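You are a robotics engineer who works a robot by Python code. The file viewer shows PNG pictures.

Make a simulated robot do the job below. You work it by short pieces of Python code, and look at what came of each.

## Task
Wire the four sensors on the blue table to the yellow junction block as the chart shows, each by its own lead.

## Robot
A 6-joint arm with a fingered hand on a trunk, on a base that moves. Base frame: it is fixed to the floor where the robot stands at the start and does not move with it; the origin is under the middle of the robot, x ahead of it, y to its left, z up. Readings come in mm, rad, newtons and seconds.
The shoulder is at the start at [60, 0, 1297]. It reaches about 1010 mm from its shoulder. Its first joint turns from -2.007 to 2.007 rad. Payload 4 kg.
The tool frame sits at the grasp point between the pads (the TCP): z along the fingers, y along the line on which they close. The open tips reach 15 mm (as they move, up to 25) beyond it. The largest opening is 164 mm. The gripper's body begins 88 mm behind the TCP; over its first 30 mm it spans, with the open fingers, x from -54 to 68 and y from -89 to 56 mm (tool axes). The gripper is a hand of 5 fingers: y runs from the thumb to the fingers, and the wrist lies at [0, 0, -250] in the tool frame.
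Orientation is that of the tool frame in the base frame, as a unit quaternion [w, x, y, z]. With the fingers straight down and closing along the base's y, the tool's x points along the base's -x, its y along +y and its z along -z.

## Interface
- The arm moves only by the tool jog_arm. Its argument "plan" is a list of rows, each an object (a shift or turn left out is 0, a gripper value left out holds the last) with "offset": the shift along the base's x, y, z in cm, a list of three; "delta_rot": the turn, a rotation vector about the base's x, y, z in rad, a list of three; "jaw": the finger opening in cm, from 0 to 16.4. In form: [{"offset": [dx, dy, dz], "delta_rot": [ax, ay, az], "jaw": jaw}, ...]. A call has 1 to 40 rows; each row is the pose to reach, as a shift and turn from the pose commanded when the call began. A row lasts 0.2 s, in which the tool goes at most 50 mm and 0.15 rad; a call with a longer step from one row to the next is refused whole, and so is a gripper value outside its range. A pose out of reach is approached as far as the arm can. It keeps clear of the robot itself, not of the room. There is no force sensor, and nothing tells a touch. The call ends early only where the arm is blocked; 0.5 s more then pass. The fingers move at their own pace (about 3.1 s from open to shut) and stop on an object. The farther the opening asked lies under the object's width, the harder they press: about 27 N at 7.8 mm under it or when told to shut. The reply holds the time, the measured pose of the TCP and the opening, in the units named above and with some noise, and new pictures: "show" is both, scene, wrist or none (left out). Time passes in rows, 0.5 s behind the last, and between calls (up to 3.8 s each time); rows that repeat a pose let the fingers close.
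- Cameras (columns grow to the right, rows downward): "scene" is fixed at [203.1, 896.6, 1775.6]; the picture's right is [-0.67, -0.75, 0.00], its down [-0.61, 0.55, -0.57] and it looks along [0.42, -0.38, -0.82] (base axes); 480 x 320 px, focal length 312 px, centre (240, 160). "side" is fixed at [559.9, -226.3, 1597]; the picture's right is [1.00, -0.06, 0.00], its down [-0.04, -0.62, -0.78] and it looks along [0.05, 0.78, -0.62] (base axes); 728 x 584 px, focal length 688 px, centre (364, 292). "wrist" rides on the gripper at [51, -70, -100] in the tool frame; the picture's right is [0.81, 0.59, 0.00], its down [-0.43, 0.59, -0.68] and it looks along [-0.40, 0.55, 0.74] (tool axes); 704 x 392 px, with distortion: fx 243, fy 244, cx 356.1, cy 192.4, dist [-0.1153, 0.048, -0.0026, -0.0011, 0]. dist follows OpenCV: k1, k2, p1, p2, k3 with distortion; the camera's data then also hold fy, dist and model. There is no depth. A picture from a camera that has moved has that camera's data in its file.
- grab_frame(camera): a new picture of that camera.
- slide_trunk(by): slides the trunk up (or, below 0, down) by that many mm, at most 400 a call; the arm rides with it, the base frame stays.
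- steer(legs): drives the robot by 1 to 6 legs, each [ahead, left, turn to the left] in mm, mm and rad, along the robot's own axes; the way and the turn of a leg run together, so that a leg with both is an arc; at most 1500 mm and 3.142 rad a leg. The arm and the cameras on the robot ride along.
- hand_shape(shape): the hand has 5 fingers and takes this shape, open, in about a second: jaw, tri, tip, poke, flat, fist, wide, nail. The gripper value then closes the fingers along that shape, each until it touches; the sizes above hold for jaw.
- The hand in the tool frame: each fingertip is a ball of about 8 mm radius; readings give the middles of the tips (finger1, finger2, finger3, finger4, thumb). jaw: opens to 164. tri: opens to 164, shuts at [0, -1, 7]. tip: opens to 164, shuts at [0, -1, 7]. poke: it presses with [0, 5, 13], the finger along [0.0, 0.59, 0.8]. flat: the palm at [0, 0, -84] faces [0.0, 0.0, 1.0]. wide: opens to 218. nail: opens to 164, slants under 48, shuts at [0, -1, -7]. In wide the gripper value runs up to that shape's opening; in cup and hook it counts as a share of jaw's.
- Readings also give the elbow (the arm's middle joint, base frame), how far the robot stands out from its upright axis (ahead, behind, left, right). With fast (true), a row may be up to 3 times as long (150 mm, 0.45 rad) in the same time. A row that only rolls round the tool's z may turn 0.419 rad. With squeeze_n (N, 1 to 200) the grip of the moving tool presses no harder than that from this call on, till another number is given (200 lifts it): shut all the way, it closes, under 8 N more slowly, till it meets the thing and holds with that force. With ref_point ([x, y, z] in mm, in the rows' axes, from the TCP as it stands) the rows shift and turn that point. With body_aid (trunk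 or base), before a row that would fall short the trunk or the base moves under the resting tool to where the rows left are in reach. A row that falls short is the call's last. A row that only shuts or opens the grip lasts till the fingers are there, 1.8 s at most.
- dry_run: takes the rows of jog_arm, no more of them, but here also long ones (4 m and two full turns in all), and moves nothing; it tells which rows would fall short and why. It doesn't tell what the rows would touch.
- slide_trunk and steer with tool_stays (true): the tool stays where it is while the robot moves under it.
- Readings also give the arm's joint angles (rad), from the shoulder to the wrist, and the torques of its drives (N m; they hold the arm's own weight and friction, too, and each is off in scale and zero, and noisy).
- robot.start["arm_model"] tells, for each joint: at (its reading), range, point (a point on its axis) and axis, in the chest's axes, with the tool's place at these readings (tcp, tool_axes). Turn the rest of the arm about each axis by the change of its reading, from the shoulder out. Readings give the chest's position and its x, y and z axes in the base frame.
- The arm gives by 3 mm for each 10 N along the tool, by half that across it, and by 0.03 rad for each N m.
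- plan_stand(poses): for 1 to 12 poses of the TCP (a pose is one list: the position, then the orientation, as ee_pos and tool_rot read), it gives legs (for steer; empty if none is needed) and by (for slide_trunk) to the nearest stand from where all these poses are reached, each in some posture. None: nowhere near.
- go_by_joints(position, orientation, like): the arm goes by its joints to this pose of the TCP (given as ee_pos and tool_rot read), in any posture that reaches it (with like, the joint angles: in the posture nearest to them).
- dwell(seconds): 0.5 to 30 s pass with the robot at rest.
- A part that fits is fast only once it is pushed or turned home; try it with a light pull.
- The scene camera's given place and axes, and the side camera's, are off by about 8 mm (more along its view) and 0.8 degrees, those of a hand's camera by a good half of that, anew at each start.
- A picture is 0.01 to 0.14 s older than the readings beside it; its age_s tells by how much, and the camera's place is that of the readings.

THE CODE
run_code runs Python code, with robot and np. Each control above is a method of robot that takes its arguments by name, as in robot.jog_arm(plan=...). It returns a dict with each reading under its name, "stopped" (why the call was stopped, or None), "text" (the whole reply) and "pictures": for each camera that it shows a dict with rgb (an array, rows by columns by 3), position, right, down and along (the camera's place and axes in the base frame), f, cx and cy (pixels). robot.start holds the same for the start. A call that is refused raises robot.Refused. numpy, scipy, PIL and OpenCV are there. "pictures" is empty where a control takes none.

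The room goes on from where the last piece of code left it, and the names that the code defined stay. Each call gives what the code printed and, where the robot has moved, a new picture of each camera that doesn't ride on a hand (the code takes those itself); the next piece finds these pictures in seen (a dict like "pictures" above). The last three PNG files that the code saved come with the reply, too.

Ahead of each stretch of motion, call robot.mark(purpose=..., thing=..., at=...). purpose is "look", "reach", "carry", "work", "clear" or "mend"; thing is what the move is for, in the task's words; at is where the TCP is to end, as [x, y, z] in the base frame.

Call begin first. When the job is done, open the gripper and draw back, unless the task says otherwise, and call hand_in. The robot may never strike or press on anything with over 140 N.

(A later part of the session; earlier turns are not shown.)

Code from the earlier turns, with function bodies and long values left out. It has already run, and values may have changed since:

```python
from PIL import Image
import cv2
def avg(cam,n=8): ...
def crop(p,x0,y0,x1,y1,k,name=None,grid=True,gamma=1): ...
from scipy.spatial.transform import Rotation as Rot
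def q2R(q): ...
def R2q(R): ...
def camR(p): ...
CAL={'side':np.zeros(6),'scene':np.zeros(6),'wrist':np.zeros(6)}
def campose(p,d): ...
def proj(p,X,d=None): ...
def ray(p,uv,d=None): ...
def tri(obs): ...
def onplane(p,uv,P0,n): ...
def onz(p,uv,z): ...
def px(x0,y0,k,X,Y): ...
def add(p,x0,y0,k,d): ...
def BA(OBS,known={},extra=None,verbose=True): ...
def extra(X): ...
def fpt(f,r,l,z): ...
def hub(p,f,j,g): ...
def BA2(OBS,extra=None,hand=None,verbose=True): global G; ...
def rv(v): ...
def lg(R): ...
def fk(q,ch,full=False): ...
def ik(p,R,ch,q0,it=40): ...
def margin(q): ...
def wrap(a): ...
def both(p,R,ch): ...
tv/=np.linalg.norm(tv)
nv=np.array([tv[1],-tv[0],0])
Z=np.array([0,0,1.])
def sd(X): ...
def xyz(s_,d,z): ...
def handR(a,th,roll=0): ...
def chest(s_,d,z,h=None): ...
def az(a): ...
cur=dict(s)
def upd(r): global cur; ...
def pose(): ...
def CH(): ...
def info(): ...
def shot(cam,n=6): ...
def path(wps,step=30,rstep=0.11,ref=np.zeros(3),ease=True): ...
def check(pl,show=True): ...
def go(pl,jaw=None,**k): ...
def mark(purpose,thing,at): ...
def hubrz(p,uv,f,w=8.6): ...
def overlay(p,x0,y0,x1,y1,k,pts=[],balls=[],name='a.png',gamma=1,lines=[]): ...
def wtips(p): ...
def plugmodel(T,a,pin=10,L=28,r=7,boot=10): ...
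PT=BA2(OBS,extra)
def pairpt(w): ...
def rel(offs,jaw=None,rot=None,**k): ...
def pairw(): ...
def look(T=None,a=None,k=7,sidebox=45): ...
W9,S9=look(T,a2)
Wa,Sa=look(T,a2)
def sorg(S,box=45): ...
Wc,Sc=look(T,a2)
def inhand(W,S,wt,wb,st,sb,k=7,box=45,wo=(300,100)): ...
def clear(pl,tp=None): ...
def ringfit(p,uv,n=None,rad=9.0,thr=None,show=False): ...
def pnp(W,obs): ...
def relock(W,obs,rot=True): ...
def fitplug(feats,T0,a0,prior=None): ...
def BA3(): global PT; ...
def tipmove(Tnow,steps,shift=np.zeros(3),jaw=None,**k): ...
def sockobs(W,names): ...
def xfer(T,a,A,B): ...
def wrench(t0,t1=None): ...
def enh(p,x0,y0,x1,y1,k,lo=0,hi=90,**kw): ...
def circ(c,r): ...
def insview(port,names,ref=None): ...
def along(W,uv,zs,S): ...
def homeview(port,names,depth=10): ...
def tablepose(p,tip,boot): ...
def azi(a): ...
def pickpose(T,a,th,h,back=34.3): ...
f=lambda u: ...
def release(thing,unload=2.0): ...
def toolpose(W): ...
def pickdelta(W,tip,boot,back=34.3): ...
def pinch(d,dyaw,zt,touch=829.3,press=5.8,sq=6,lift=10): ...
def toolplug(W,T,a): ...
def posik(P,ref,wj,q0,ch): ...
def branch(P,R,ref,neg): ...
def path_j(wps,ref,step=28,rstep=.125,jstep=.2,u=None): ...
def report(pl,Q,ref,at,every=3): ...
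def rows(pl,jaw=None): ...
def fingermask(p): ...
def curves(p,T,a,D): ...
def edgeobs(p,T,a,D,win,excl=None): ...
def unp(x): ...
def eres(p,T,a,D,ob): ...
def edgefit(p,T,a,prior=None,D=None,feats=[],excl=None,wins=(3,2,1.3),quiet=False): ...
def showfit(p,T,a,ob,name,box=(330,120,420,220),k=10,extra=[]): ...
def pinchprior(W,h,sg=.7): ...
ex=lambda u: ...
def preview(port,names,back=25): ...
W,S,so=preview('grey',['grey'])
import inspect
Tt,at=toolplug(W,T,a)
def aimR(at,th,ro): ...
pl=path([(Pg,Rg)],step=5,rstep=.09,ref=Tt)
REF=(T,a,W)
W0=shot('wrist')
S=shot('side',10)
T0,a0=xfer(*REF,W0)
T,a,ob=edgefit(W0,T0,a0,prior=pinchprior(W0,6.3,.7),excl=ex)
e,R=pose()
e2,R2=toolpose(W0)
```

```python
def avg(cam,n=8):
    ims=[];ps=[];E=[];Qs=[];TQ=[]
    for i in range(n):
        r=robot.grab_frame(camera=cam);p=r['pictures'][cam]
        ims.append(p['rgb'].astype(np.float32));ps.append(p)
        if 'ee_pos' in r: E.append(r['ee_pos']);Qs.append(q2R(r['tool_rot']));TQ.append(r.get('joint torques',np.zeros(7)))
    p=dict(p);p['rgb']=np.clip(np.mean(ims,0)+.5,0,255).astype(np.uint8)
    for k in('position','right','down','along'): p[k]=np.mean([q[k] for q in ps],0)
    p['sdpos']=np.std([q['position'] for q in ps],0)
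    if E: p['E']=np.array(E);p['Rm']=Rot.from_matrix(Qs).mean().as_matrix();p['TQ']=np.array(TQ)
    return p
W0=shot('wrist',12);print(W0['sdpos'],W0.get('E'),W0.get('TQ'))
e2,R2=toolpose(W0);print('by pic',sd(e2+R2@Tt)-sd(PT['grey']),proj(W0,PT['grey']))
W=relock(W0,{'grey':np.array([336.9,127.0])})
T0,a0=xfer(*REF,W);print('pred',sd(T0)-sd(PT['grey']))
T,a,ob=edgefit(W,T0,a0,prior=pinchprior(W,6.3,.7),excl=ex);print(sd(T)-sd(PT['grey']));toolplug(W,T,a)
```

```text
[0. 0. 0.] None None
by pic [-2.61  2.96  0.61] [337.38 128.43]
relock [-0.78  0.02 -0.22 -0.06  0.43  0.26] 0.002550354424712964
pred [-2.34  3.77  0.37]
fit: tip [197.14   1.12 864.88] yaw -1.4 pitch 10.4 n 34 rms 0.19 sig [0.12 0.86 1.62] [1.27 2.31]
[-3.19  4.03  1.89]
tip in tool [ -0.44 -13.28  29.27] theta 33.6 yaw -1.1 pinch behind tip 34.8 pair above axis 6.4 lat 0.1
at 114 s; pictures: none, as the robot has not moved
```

```python
tq0=np.array(cur['joint torques']);REF=(T0*.6+T*.4,(a0*.6+a*.4),W)
mark('work','green lead plug into STOP EYE socket',pose()[0]+7.5*nv+2.6*tv)
c=2.6*tv-0.9*Z
rel([c+1.5*nv,c+3.5*nv,c+5.5*nv,c+7.5*nv]);wrench(tq0)
def seeplug(port,h=6.3,box=(310,100,410,220)):
    W0=shot('wrist');S=shot('side',8)
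    T0,a0=xfer(*REF,W0);print('pred',sd(T0)-sd(PT[port]))
    T,a,ob=edgefit(W0,T0,a0,prior=pinchprior(W0,h,1.),excl=ex);print(sd(T)-sd(PT[port]));toolplug(W0,T,a)
    showfit(W0,T,a,ob,'a.png',box=box,k=8,extra=[circ(PT[port],3),circ(PT[port],9)])
    u,v=proj(S,PT[port]-15*nv).astype(int)
    overlay(S,u-28,v-20,u+27,v+24,20,pts=[PT[port]],lines=plugmodel(T,a)+[circ(PT[port],9)],name='b.png',gamma=.7)
    return W0,S,T,a
W0,S,T,a=seeplug('grey')
```

```text
t 114.7 stopped None tcp [764.  764.1 876.6] sd [198.69  27.82 876.6 ] w 24.0 q [-33.  67.   0.  85.  54. -23. 158.] 
 tips [[88.7, -28.2, 4.6], [12.7, 12.6, 4.3], [-12.4, 13.7, 4.4], [-93.0, -29.3, 5.4], [-0.4, -14.9, 2.6]] 
 torq [-2.0, -30.41, 0.89, -12.4, -0.76, -1.11, -0.02]
force by hand: push 10.2 left 6.4 up -4.7
pred [1.02 0.67 0.84]
fit: tip [200.38  -1.29 865.85] yaw -0.7 pitch 12.8 n 30 rms 0.31 sig [0.12 1.03 1.88] [1.29 2.33]
[0.05 1.61 2.87]
tip in tool [ -0.13 -13.53  27.89] theta 31.3 yaw -1.5 pinch behind tip 35.0 pair above axis 6.3 lat -0.6
at 117 s; pictures: scene, side, a.png, b.png
```

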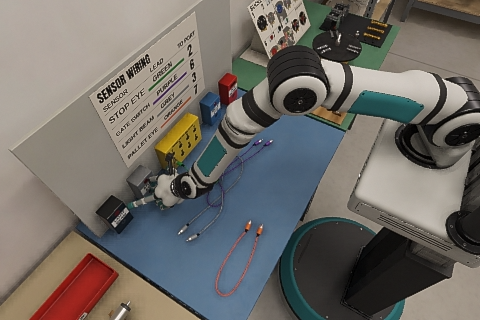

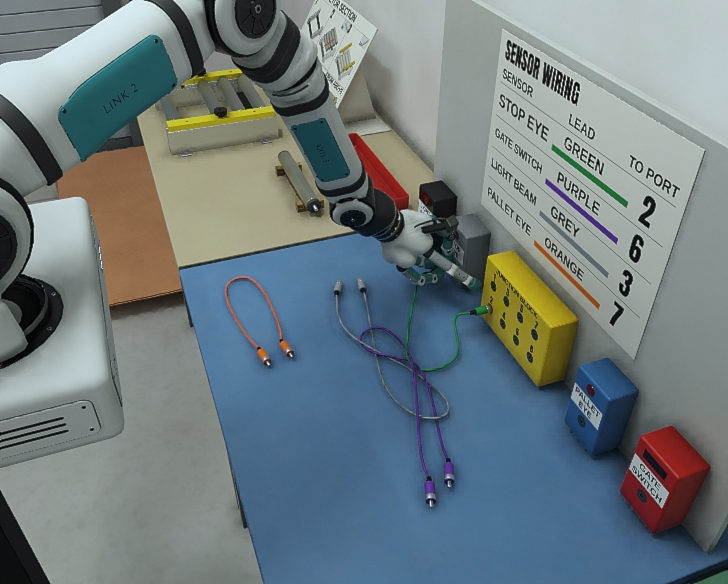

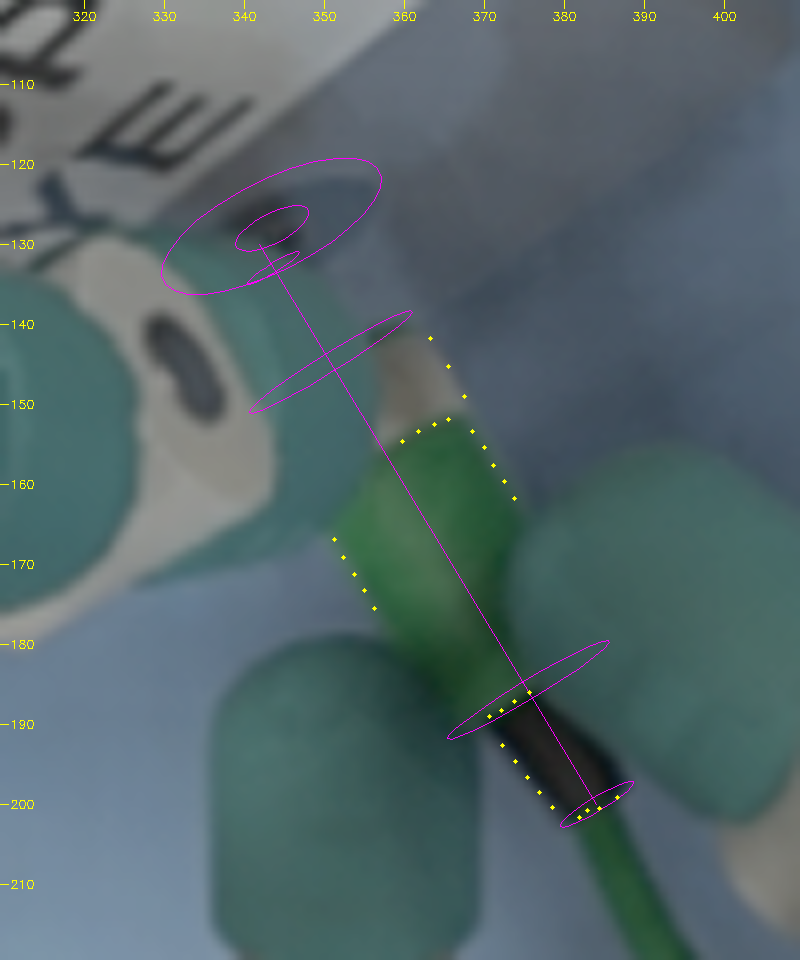

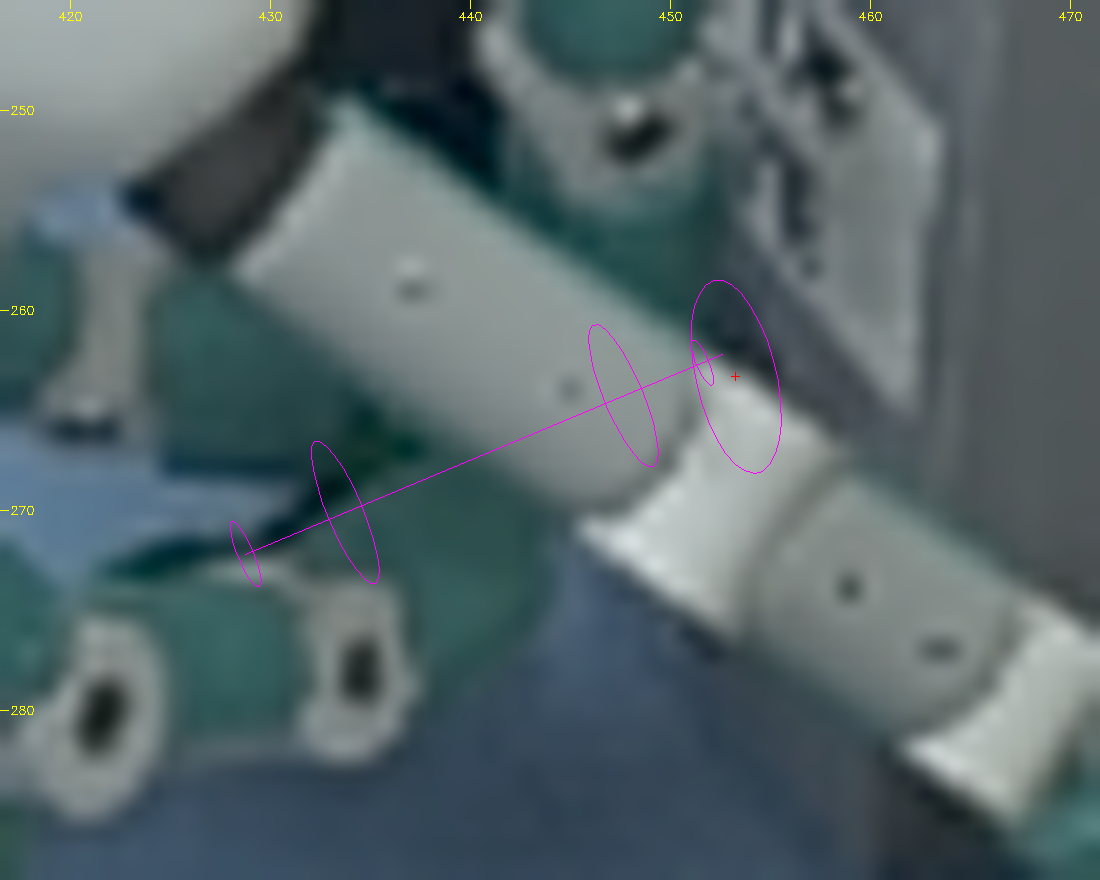

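```python
def ringpart(p,port,excl_fn=None,show='a.png',box=(320,110,370,150)):
    """fit the image shift of a partly hidden socket ring from its visible outer edge"""
    im=np.sqrt(p['rgb'].astype(np.float32)+4);fm=fingermask(p).astype(np.float32);sh=np.zeros(2)
    an=np.linspace(0,2*np.pi,72,endpoint=False)
    X=PT[port]+9*(np.outer(np.cos(an),tv)+np.outer(np.sin(an),Z));X2=PT[port]+9*(np.outer(np.cos(an+.01),tv)+np.outer(np.sin(an+.01),Z))
    U=proj(p,X);U2=proj(p,X2);c0=proj(p,PT[port])
    smp=lambda I,P:cv2.remap(I,P[None,:,0].astype(np.float32),P[None,:,1].astype(np.float32),cv2.INTER_LINEAR)[0]
    best=[]
    g=im.mean(2)
    t=(U2-U);t/=np.linalg.norm(t,axis=1)[:,None];n=np.c_[t[:,1],-t[:,0]];n*=np.sign(((U-c0)*n).sum(1))[:,None]
    for dx in np.arange(-5,5.01,.1):
        for dy in np.arange(-5,5.01,.1):
            V=U+[dx,dy];ok=(smp(fm,V+1.5*n)<.5)&(smp(fm,V-1.5*n)<.5)
            if excl_fn: ok&=~excl_fn(V)
            if ok.sum()<8: continue
            d=np.clip(smp(g,V+.9*n)-smp(g,V-.9*n),-1,1.2)[ok];best.append((d.sum()/np.sqrt(ok.sum()),dx,dy,ok.sum()))
    b=max(best);print('ring shift',b);return c0+[b[1],b[2]]
uv=ringpart(W0,'grey');W=relock(W0,{'grey':uv})
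T0,a0=xfer(*REF,W);print('pred',sd(T0)-sd(PT['grey']))
T,a,ob=edgefit(W,T0,a0,prior=pinchprior(W,6.3,1),excl=ex);print(sd(T)-sd(PT['grey']))
overlay(W,320,110,370,150,20,name='a.png',gamma=.6,lines=[circ(PT['grey'],3),circ(PT['grey'],9)]+plugmodel(T,a))
crop(W,320,110,370,150,20,name='b.png',gamma=.6)
SC=shot('scene',8);crop(SC,90,150,190,240,10,name='c.png',gamma=.7);
```

```text
ring shift (np.float64(3.48442956059512), np.float64(0.29999999999998117), np.float64(1.8999999999999755), np.int64(51))
relock [ 1.   -0.15  0.17 -0.02 -0.53 -0.33] 0.0032991152631893783
pred [ 0.55 -0.32  1.03]
fit: tip [199.91  -2.29 866.03] yaw -0.7 pitch 12.9 n 30 rms 0.31 sig [0.12 1.03 1.88] [1.29 2.33]
[-0.42  0.62  3.05]
at 120 s; pictures: a.png, b.png, c.png
```

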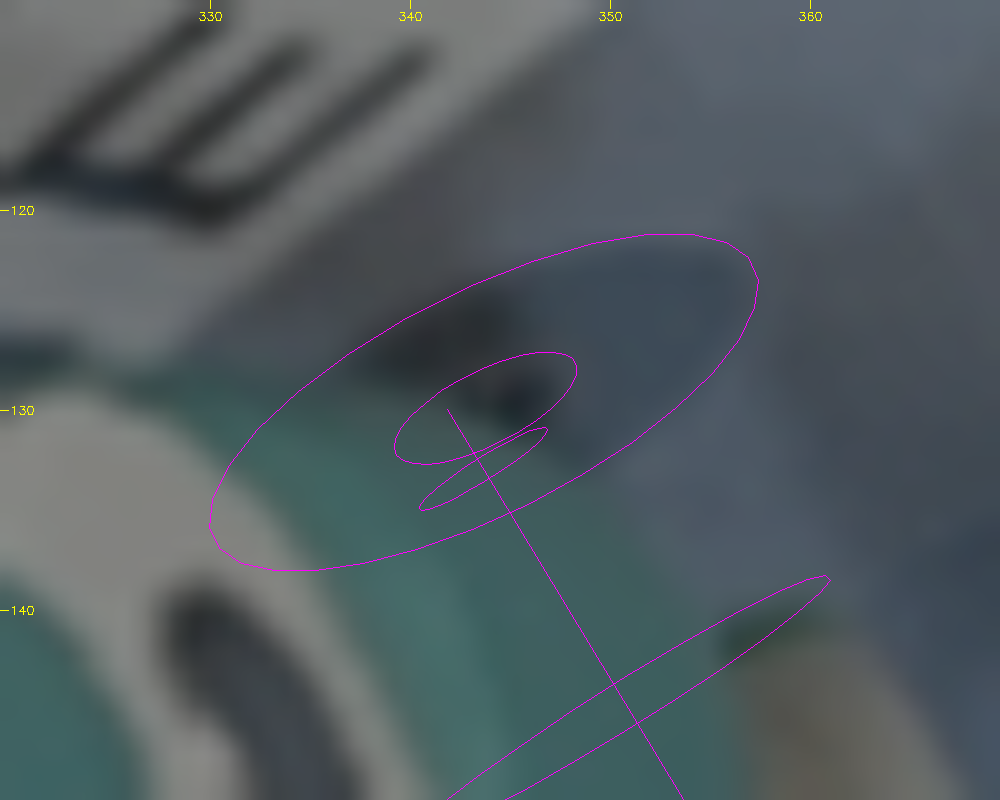

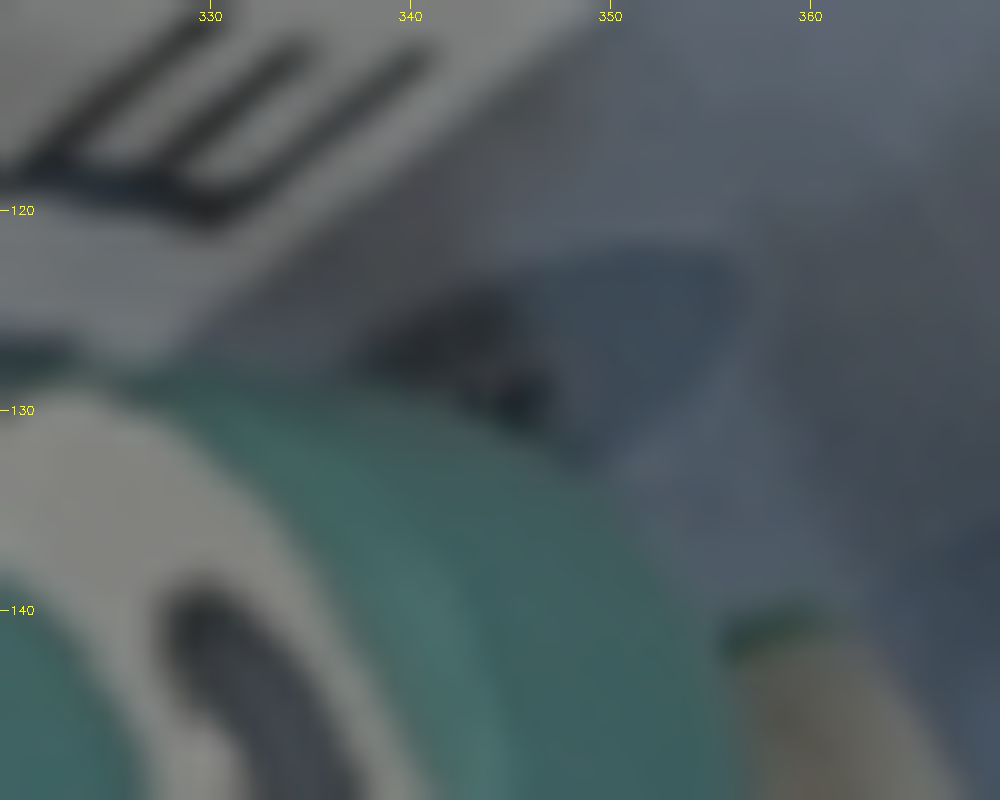

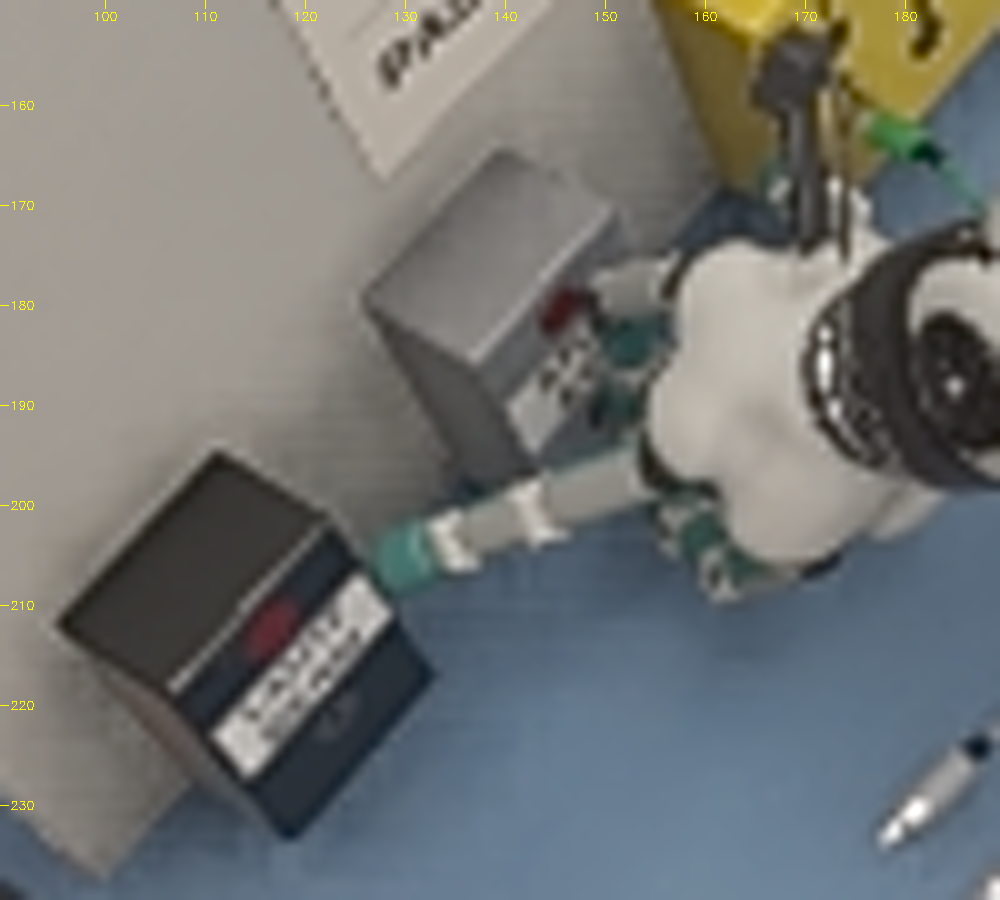

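```python
e,R=toolpose(W);t=W['tips'];print('pair by pic',sd(e+R@((t[1]+t[2])/2))-sd(PT['grey']),'by reading',sd(pairw())-sd(PT['grey']))
R0=pose()[1];Rg=handR(nv,np.radians(57),np.radians(4));Rg=rv(Z*np.radians(-1.0))@Rg
P=pairw();ref=R0.T@(P-pose()[0])
pl=path([(P+4.3*Z+0.3*nv-0.3*tv,Rg)],step=1.0,rstep=.06,ref=ref);check(pl);print(np.degrees(lg(Rg@R0.T))@np.array([tv,nv,Z]).T)
go(pl);wrench(tq0)
W0,S,T,a=seeplug('grey')
```

```text
pair by pic [-0.13 36.15  1.4 ] by reading [-0.2  37.14  1.43]
rows 6 margin deg 7.8 err 0.0 max dq 0.06 min|j6| 24.0 end q [-37.  71.   0.  86.  49. -40. 164.] wrist min d,z 205.0 1018.0
[-12.9   -3.22  -1.48]
t 123.5 stopped None tcp [765.6 765.1 881.5] sd [199.18  26.   881.5 ] w 21.1 q [-37.  71.   0.  86.  50. -40. 164.] 
 tips [[88.7, -28.2, 4.6], [7.6, 11.1, 3.5], [-8.4, 11.3, 4.1], [-93.6, -31.6, 4.5], [0.4, -13.0, 3.4]] 
 torq [-1.33, -27.7, 0.91, -7.1, -0.24, -1.15, -0.07]
 miss [ 4.19  1.48 -0.59] [-0.23 -0.11 -0.5 ]
force by hand: push -1.1 left -0.9 up 1.6
pred [ 1.37 -1.81 13.71]
fit: tip [209.76   5.05 850.84] yaw 16.7 pitch -25.4 n 11 rms 0.12 sig [2.96 0.76 2.55] [2.83 4.89]
[  9.43   7.95 -12.14]
tip in tool [-6.92 14.8  35.98] theta 84.6 yaw -14.7 pinch behind tip 32.3 pair above axis 6.4 lat -1.7
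at 123 s; pictures: scene, side, a.png, b.png
```

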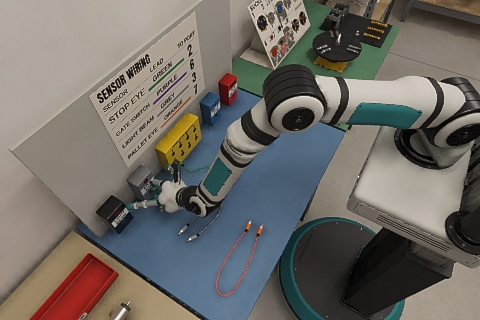

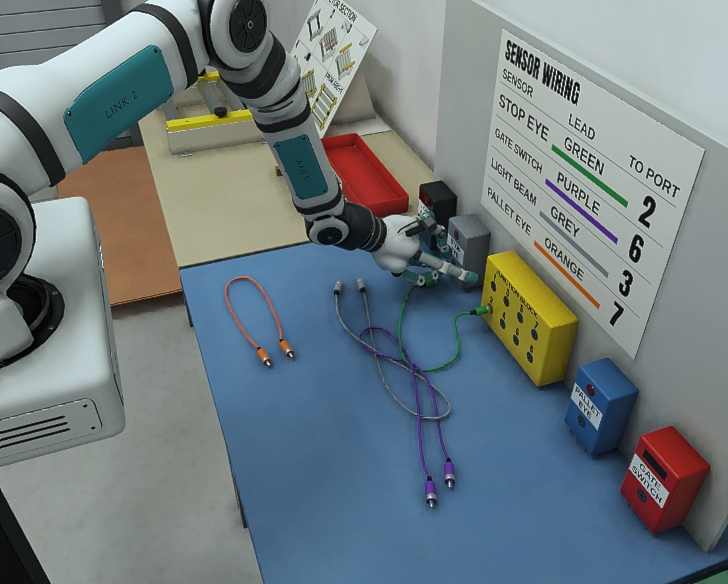

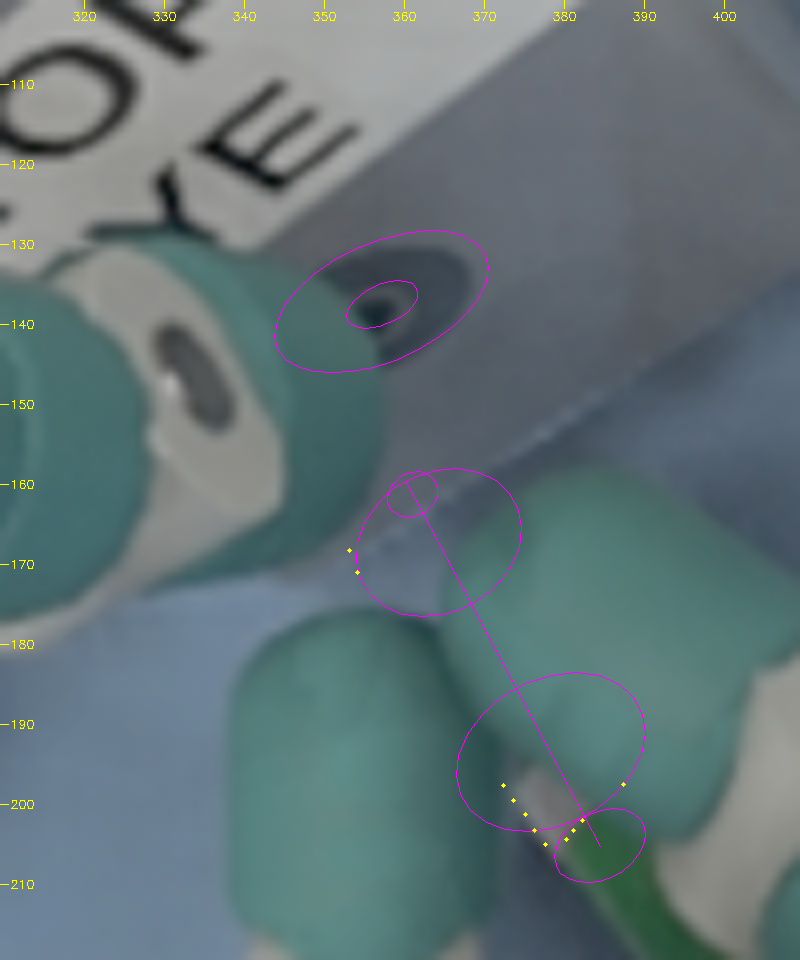

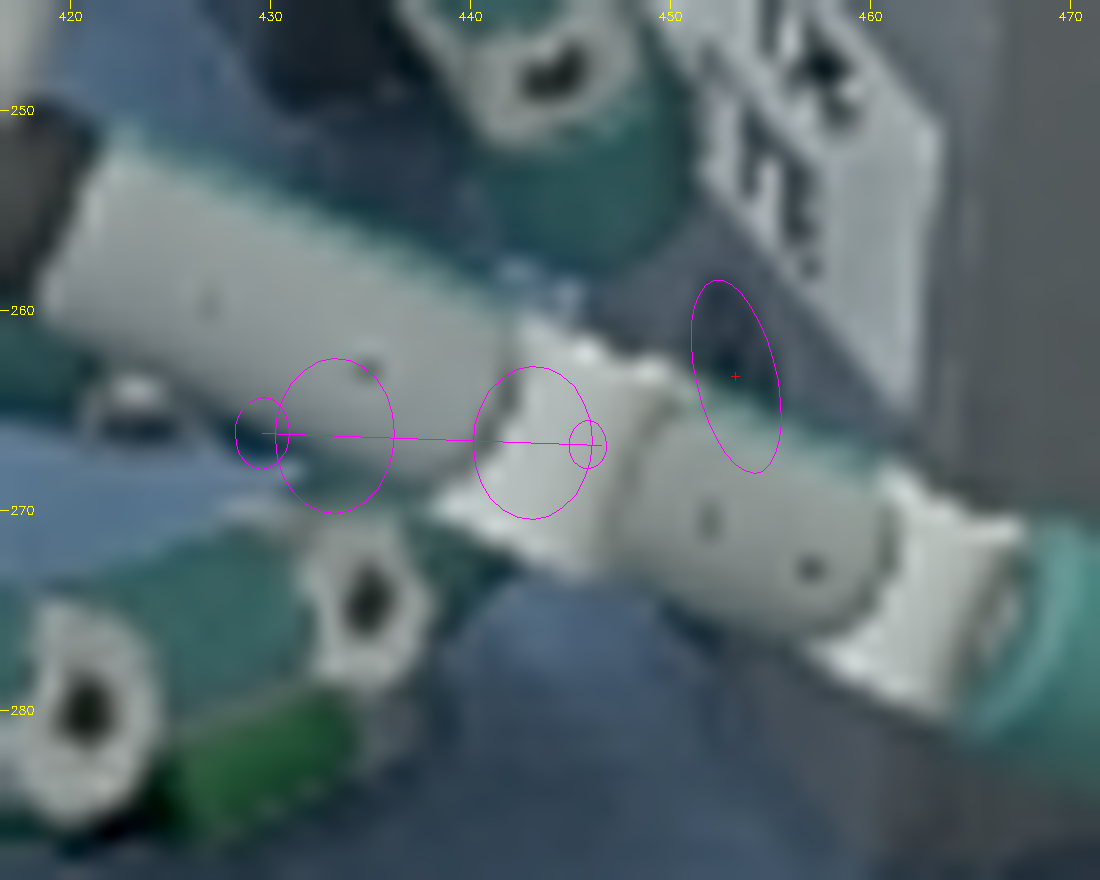

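```python
def walk(n,v,d=0):
    if isinstance(v,dict) and 'tips' in v and 'pose' in v: print(n,v.get('name'),sd(v['pose'][0]).round(),v['tips'][[1,2,4]].round(1).tolist())
    elif isinstance(v,dict) and 'fingertips' in v: print(n,'reading',v.get('time'),np.round(v['fingertips'],1).tolist())
    elif isinstance(v,(list,tuple)) and d<2:
        for i,x in enumerate(v[:50]): walk(f'{n}[{i}]',x,d+1)
for n,v in list(globals().items()): walk(n,v)
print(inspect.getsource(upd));print(cur.keys());print(cur['text'] if 'text' in cur else '')
Image.fromarray(cv2.resize((255*(W0['rgb']/255.)**.7).astype(np.uint8),None,fx=1.8,fy=1.8,interpolation=cv2.INTER_CUBIC)).save('c.png')
crop(S,380,220,500,340,9,name='a.png',gamma=.7);
```

```text
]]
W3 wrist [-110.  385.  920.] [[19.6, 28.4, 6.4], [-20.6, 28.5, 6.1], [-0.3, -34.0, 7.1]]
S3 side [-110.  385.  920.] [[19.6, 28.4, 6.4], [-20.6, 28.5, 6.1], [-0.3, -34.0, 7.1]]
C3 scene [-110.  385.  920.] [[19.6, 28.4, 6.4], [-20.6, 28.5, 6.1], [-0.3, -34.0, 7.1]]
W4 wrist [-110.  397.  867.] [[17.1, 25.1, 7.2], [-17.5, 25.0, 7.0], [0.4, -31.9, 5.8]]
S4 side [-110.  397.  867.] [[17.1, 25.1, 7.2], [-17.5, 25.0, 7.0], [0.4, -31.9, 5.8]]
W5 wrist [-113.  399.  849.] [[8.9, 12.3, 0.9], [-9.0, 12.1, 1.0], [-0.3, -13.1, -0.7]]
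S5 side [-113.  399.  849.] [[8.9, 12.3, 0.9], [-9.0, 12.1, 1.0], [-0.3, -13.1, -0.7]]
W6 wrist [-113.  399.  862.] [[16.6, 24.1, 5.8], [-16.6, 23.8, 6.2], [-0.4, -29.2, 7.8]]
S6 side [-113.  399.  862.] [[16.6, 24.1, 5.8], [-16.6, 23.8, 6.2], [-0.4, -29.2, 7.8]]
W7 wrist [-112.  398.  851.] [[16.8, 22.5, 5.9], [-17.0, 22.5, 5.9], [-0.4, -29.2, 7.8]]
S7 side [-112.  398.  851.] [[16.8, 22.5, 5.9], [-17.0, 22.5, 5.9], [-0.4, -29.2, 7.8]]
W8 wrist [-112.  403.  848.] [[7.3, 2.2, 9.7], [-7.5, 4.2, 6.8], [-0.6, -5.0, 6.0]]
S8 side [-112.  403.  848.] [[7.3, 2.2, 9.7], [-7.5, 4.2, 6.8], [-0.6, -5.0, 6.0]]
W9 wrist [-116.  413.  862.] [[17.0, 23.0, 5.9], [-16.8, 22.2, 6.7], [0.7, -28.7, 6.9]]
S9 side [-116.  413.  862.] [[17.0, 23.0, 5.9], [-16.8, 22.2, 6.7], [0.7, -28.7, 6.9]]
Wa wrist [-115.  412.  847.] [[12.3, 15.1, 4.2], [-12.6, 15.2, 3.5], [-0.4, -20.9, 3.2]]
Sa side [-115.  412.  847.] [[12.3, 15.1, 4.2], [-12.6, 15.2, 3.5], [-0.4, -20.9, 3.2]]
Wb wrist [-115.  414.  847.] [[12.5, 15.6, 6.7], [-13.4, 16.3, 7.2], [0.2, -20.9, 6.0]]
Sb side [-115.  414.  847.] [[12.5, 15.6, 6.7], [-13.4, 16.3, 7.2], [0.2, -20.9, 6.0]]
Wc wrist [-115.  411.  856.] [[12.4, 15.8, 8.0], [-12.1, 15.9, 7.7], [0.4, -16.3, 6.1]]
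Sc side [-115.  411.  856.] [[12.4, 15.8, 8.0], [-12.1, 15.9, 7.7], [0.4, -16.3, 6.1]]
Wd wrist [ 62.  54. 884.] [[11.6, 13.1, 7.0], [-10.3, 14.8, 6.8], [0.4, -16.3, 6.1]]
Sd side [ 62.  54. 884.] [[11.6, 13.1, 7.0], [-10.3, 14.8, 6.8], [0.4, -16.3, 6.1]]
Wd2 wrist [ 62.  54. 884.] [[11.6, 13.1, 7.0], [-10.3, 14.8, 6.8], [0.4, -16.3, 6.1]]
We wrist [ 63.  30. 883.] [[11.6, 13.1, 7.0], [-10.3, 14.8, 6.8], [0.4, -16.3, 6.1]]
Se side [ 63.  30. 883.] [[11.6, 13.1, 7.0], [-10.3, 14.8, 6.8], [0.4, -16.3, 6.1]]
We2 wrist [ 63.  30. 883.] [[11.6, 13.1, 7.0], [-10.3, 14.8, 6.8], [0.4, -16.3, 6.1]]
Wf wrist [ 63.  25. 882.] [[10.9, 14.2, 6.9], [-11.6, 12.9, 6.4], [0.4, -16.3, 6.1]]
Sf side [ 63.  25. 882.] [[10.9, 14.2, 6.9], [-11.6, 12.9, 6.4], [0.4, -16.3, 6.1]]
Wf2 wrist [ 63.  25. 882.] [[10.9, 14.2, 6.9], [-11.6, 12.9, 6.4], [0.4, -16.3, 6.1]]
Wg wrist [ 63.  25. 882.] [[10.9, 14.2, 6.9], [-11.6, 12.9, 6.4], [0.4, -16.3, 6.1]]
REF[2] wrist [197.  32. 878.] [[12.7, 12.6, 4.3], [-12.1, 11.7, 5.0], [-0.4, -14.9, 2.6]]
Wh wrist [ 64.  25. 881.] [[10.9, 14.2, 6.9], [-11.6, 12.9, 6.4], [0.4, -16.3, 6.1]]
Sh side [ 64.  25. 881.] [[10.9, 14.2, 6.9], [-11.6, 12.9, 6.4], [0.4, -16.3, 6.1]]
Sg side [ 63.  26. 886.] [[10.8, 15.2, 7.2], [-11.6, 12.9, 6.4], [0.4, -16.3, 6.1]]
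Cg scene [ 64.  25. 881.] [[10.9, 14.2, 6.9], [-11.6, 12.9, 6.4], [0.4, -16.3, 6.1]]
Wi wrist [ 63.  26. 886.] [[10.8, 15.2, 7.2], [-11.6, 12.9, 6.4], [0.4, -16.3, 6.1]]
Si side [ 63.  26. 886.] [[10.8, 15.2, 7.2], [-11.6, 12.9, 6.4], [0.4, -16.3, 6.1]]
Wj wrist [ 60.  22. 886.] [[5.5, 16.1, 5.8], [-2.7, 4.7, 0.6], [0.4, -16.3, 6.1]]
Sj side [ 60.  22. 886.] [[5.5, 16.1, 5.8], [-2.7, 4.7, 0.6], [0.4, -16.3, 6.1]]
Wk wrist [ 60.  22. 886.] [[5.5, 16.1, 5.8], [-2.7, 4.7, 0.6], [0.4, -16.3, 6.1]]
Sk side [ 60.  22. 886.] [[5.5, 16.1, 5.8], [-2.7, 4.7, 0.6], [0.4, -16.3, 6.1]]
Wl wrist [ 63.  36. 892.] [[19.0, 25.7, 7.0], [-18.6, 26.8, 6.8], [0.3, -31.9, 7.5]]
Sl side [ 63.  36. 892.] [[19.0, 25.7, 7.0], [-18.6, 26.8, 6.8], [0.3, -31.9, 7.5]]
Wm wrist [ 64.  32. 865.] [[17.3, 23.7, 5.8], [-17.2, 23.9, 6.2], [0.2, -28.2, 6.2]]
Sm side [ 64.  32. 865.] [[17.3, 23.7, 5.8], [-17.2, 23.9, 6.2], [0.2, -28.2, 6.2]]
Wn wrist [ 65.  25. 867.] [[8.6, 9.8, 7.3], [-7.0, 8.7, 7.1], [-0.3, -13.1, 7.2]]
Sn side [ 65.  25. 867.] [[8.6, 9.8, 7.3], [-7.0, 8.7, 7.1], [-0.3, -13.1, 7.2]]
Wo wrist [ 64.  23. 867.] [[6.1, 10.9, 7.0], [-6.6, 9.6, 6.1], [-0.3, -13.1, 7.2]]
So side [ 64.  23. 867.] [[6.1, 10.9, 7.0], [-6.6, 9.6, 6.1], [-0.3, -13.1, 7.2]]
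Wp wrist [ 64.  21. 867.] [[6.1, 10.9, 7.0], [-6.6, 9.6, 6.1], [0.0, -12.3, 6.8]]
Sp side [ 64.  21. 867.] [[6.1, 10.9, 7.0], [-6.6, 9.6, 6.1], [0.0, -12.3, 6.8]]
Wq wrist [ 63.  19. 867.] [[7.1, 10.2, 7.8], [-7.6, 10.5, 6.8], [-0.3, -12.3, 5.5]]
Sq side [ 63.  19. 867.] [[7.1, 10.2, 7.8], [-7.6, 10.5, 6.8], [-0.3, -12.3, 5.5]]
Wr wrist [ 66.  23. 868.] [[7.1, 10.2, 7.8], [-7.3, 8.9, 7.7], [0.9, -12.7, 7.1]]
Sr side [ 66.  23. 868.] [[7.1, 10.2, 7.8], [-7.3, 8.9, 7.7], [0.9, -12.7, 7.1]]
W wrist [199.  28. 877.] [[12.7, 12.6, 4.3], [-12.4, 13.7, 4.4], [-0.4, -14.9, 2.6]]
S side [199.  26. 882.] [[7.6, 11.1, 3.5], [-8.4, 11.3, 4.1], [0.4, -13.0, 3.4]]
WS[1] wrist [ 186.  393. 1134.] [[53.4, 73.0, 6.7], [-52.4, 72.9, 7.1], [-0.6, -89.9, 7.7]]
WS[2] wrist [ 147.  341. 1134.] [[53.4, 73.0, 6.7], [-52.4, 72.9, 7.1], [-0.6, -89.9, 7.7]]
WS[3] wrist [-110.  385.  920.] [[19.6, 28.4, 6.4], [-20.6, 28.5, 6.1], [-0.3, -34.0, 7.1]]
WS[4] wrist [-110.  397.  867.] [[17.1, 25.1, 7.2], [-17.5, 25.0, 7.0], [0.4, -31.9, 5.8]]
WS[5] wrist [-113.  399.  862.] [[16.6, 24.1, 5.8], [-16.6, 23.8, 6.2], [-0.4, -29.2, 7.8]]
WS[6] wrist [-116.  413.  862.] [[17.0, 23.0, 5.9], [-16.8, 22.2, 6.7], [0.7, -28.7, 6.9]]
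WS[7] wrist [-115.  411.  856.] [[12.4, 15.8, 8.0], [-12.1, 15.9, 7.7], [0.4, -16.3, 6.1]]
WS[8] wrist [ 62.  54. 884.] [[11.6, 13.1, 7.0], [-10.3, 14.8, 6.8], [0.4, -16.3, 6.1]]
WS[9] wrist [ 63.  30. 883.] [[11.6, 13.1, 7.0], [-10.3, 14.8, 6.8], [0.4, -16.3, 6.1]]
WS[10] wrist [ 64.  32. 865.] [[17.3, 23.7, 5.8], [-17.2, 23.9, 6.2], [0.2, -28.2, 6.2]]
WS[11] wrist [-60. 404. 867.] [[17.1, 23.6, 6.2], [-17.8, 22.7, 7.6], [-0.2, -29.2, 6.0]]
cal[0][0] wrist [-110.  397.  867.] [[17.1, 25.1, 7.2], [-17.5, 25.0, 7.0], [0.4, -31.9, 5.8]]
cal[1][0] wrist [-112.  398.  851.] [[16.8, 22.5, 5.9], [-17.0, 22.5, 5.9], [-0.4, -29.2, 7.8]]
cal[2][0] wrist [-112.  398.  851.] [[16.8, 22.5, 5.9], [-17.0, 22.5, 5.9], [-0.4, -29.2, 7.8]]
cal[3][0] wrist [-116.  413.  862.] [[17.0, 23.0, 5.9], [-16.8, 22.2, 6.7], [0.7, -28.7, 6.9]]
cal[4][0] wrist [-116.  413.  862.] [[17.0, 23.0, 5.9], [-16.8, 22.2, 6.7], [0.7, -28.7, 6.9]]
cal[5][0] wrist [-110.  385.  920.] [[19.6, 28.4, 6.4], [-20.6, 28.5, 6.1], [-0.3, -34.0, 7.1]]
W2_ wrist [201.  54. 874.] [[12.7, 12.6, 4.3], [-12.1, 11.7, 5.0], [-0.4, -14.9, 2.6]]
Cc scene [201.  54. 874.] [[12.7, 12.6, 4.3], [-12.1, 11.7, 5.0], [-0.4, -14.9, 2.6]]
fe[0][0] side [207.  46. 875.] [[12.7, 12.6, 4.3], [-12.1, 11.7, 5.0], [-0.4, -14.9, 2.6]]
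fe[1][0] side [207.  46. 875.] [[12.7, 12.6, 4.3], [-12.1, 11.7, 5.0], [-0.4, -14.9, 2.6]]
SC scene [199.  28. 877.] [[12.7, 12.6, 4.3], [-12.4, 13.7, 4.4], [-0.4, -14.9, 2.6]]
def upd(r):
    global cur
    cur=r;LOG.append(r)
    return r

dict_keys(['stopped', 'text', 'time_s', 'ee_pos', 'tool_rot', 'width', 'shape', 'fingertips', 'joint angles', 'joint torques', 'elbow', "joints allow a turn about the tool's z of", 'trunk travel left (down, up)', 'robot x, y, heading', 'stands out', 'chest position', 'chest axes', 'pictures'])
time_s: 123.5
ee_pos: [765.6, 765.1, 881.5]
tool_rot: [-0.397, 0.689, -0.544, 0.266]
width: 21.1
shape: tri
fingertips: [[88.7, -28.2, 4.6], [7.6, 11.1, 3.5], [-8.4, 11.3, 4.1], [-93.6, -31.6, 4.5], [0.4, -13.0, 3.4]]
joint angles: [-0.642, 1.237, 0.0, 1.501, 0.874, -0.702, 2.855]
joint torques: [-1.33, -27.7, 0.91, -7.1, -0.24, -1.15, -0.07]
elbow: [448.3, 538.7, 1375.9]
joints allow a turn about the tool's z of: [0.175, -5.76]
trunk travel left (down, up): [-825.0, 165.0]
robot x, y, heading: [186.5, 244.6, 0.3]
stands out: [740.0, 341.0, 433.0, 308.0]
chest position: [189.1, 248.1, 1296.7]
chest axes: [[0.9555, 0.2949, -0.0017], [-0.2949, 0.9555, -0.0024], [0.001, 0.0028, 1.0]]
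at 123 s; pictures: c.png, a.png
```

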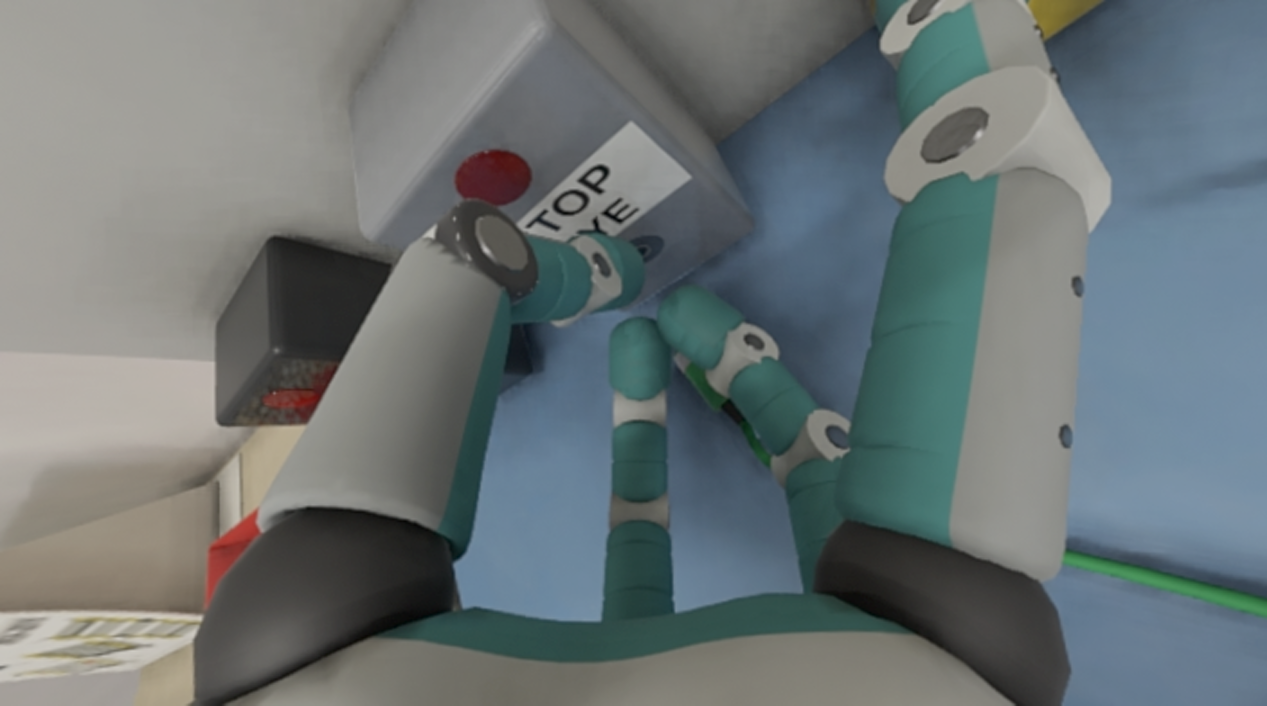

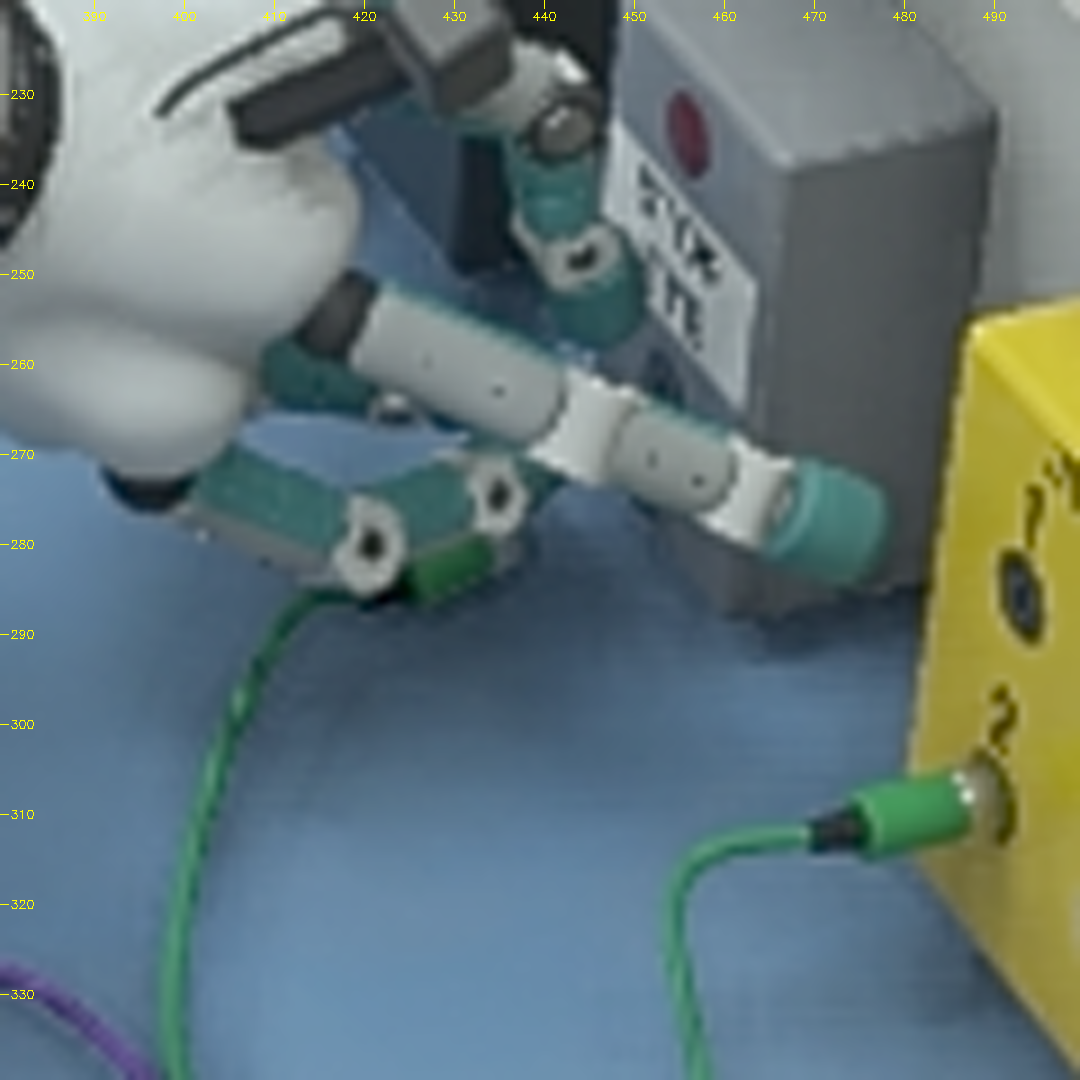

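```python
e,R=toolpose(W0)
u2=np.array([np.cos(np.radians(54)),np.sin(np.radians(54)),0]);n2=np.array([u2[1],-u2[0],0])
for n,w,s in [('DIP',(417.6,189.8),(434.8,274.6)),('PIP',(465.3,241.5),(420.9,280.1))]:
    for hw in (9,10,11):
        X=onplane(W0,np.array(w),e+R@(n2*hw),R@n2);t=R.T@(X-e);print(n,hw,'r',round(t@u2,1),'z',round(t[2],1),proj(S,X),s)
for nm,P_ in [('W9',W9),('Wa',Wa),('Wc',Wc)]:
    crop(P_,320,110,520,300,5,name={'W9':'a.png','Wa':'b.png','Wc':'c.png'}[nm],gamma=.7)
```

```text
DIP 9 r 29.8 z -10.9 [433.76 272.63] (434.8, 274.6)
DIP 10 r 29.0 z -12.2 [433.7  272.04] (434.8, 274.6)
DIP 11 r 28.2 z -13.5 [433.64 271.45] (434.8, 274.6)
PIP 9 r 48.3 z -38.3 [420.   278.97] (420.9, 280.1)
PIP 10 r 47.2 z -39.2 [420.13 278.28] (420.9, 280.1)
PIP 11 r 46.2 z -40.1 [420.25 277.6 ] (420.9, 280.1)
at 123 s; pictures: a.png, b.png, c.png
```

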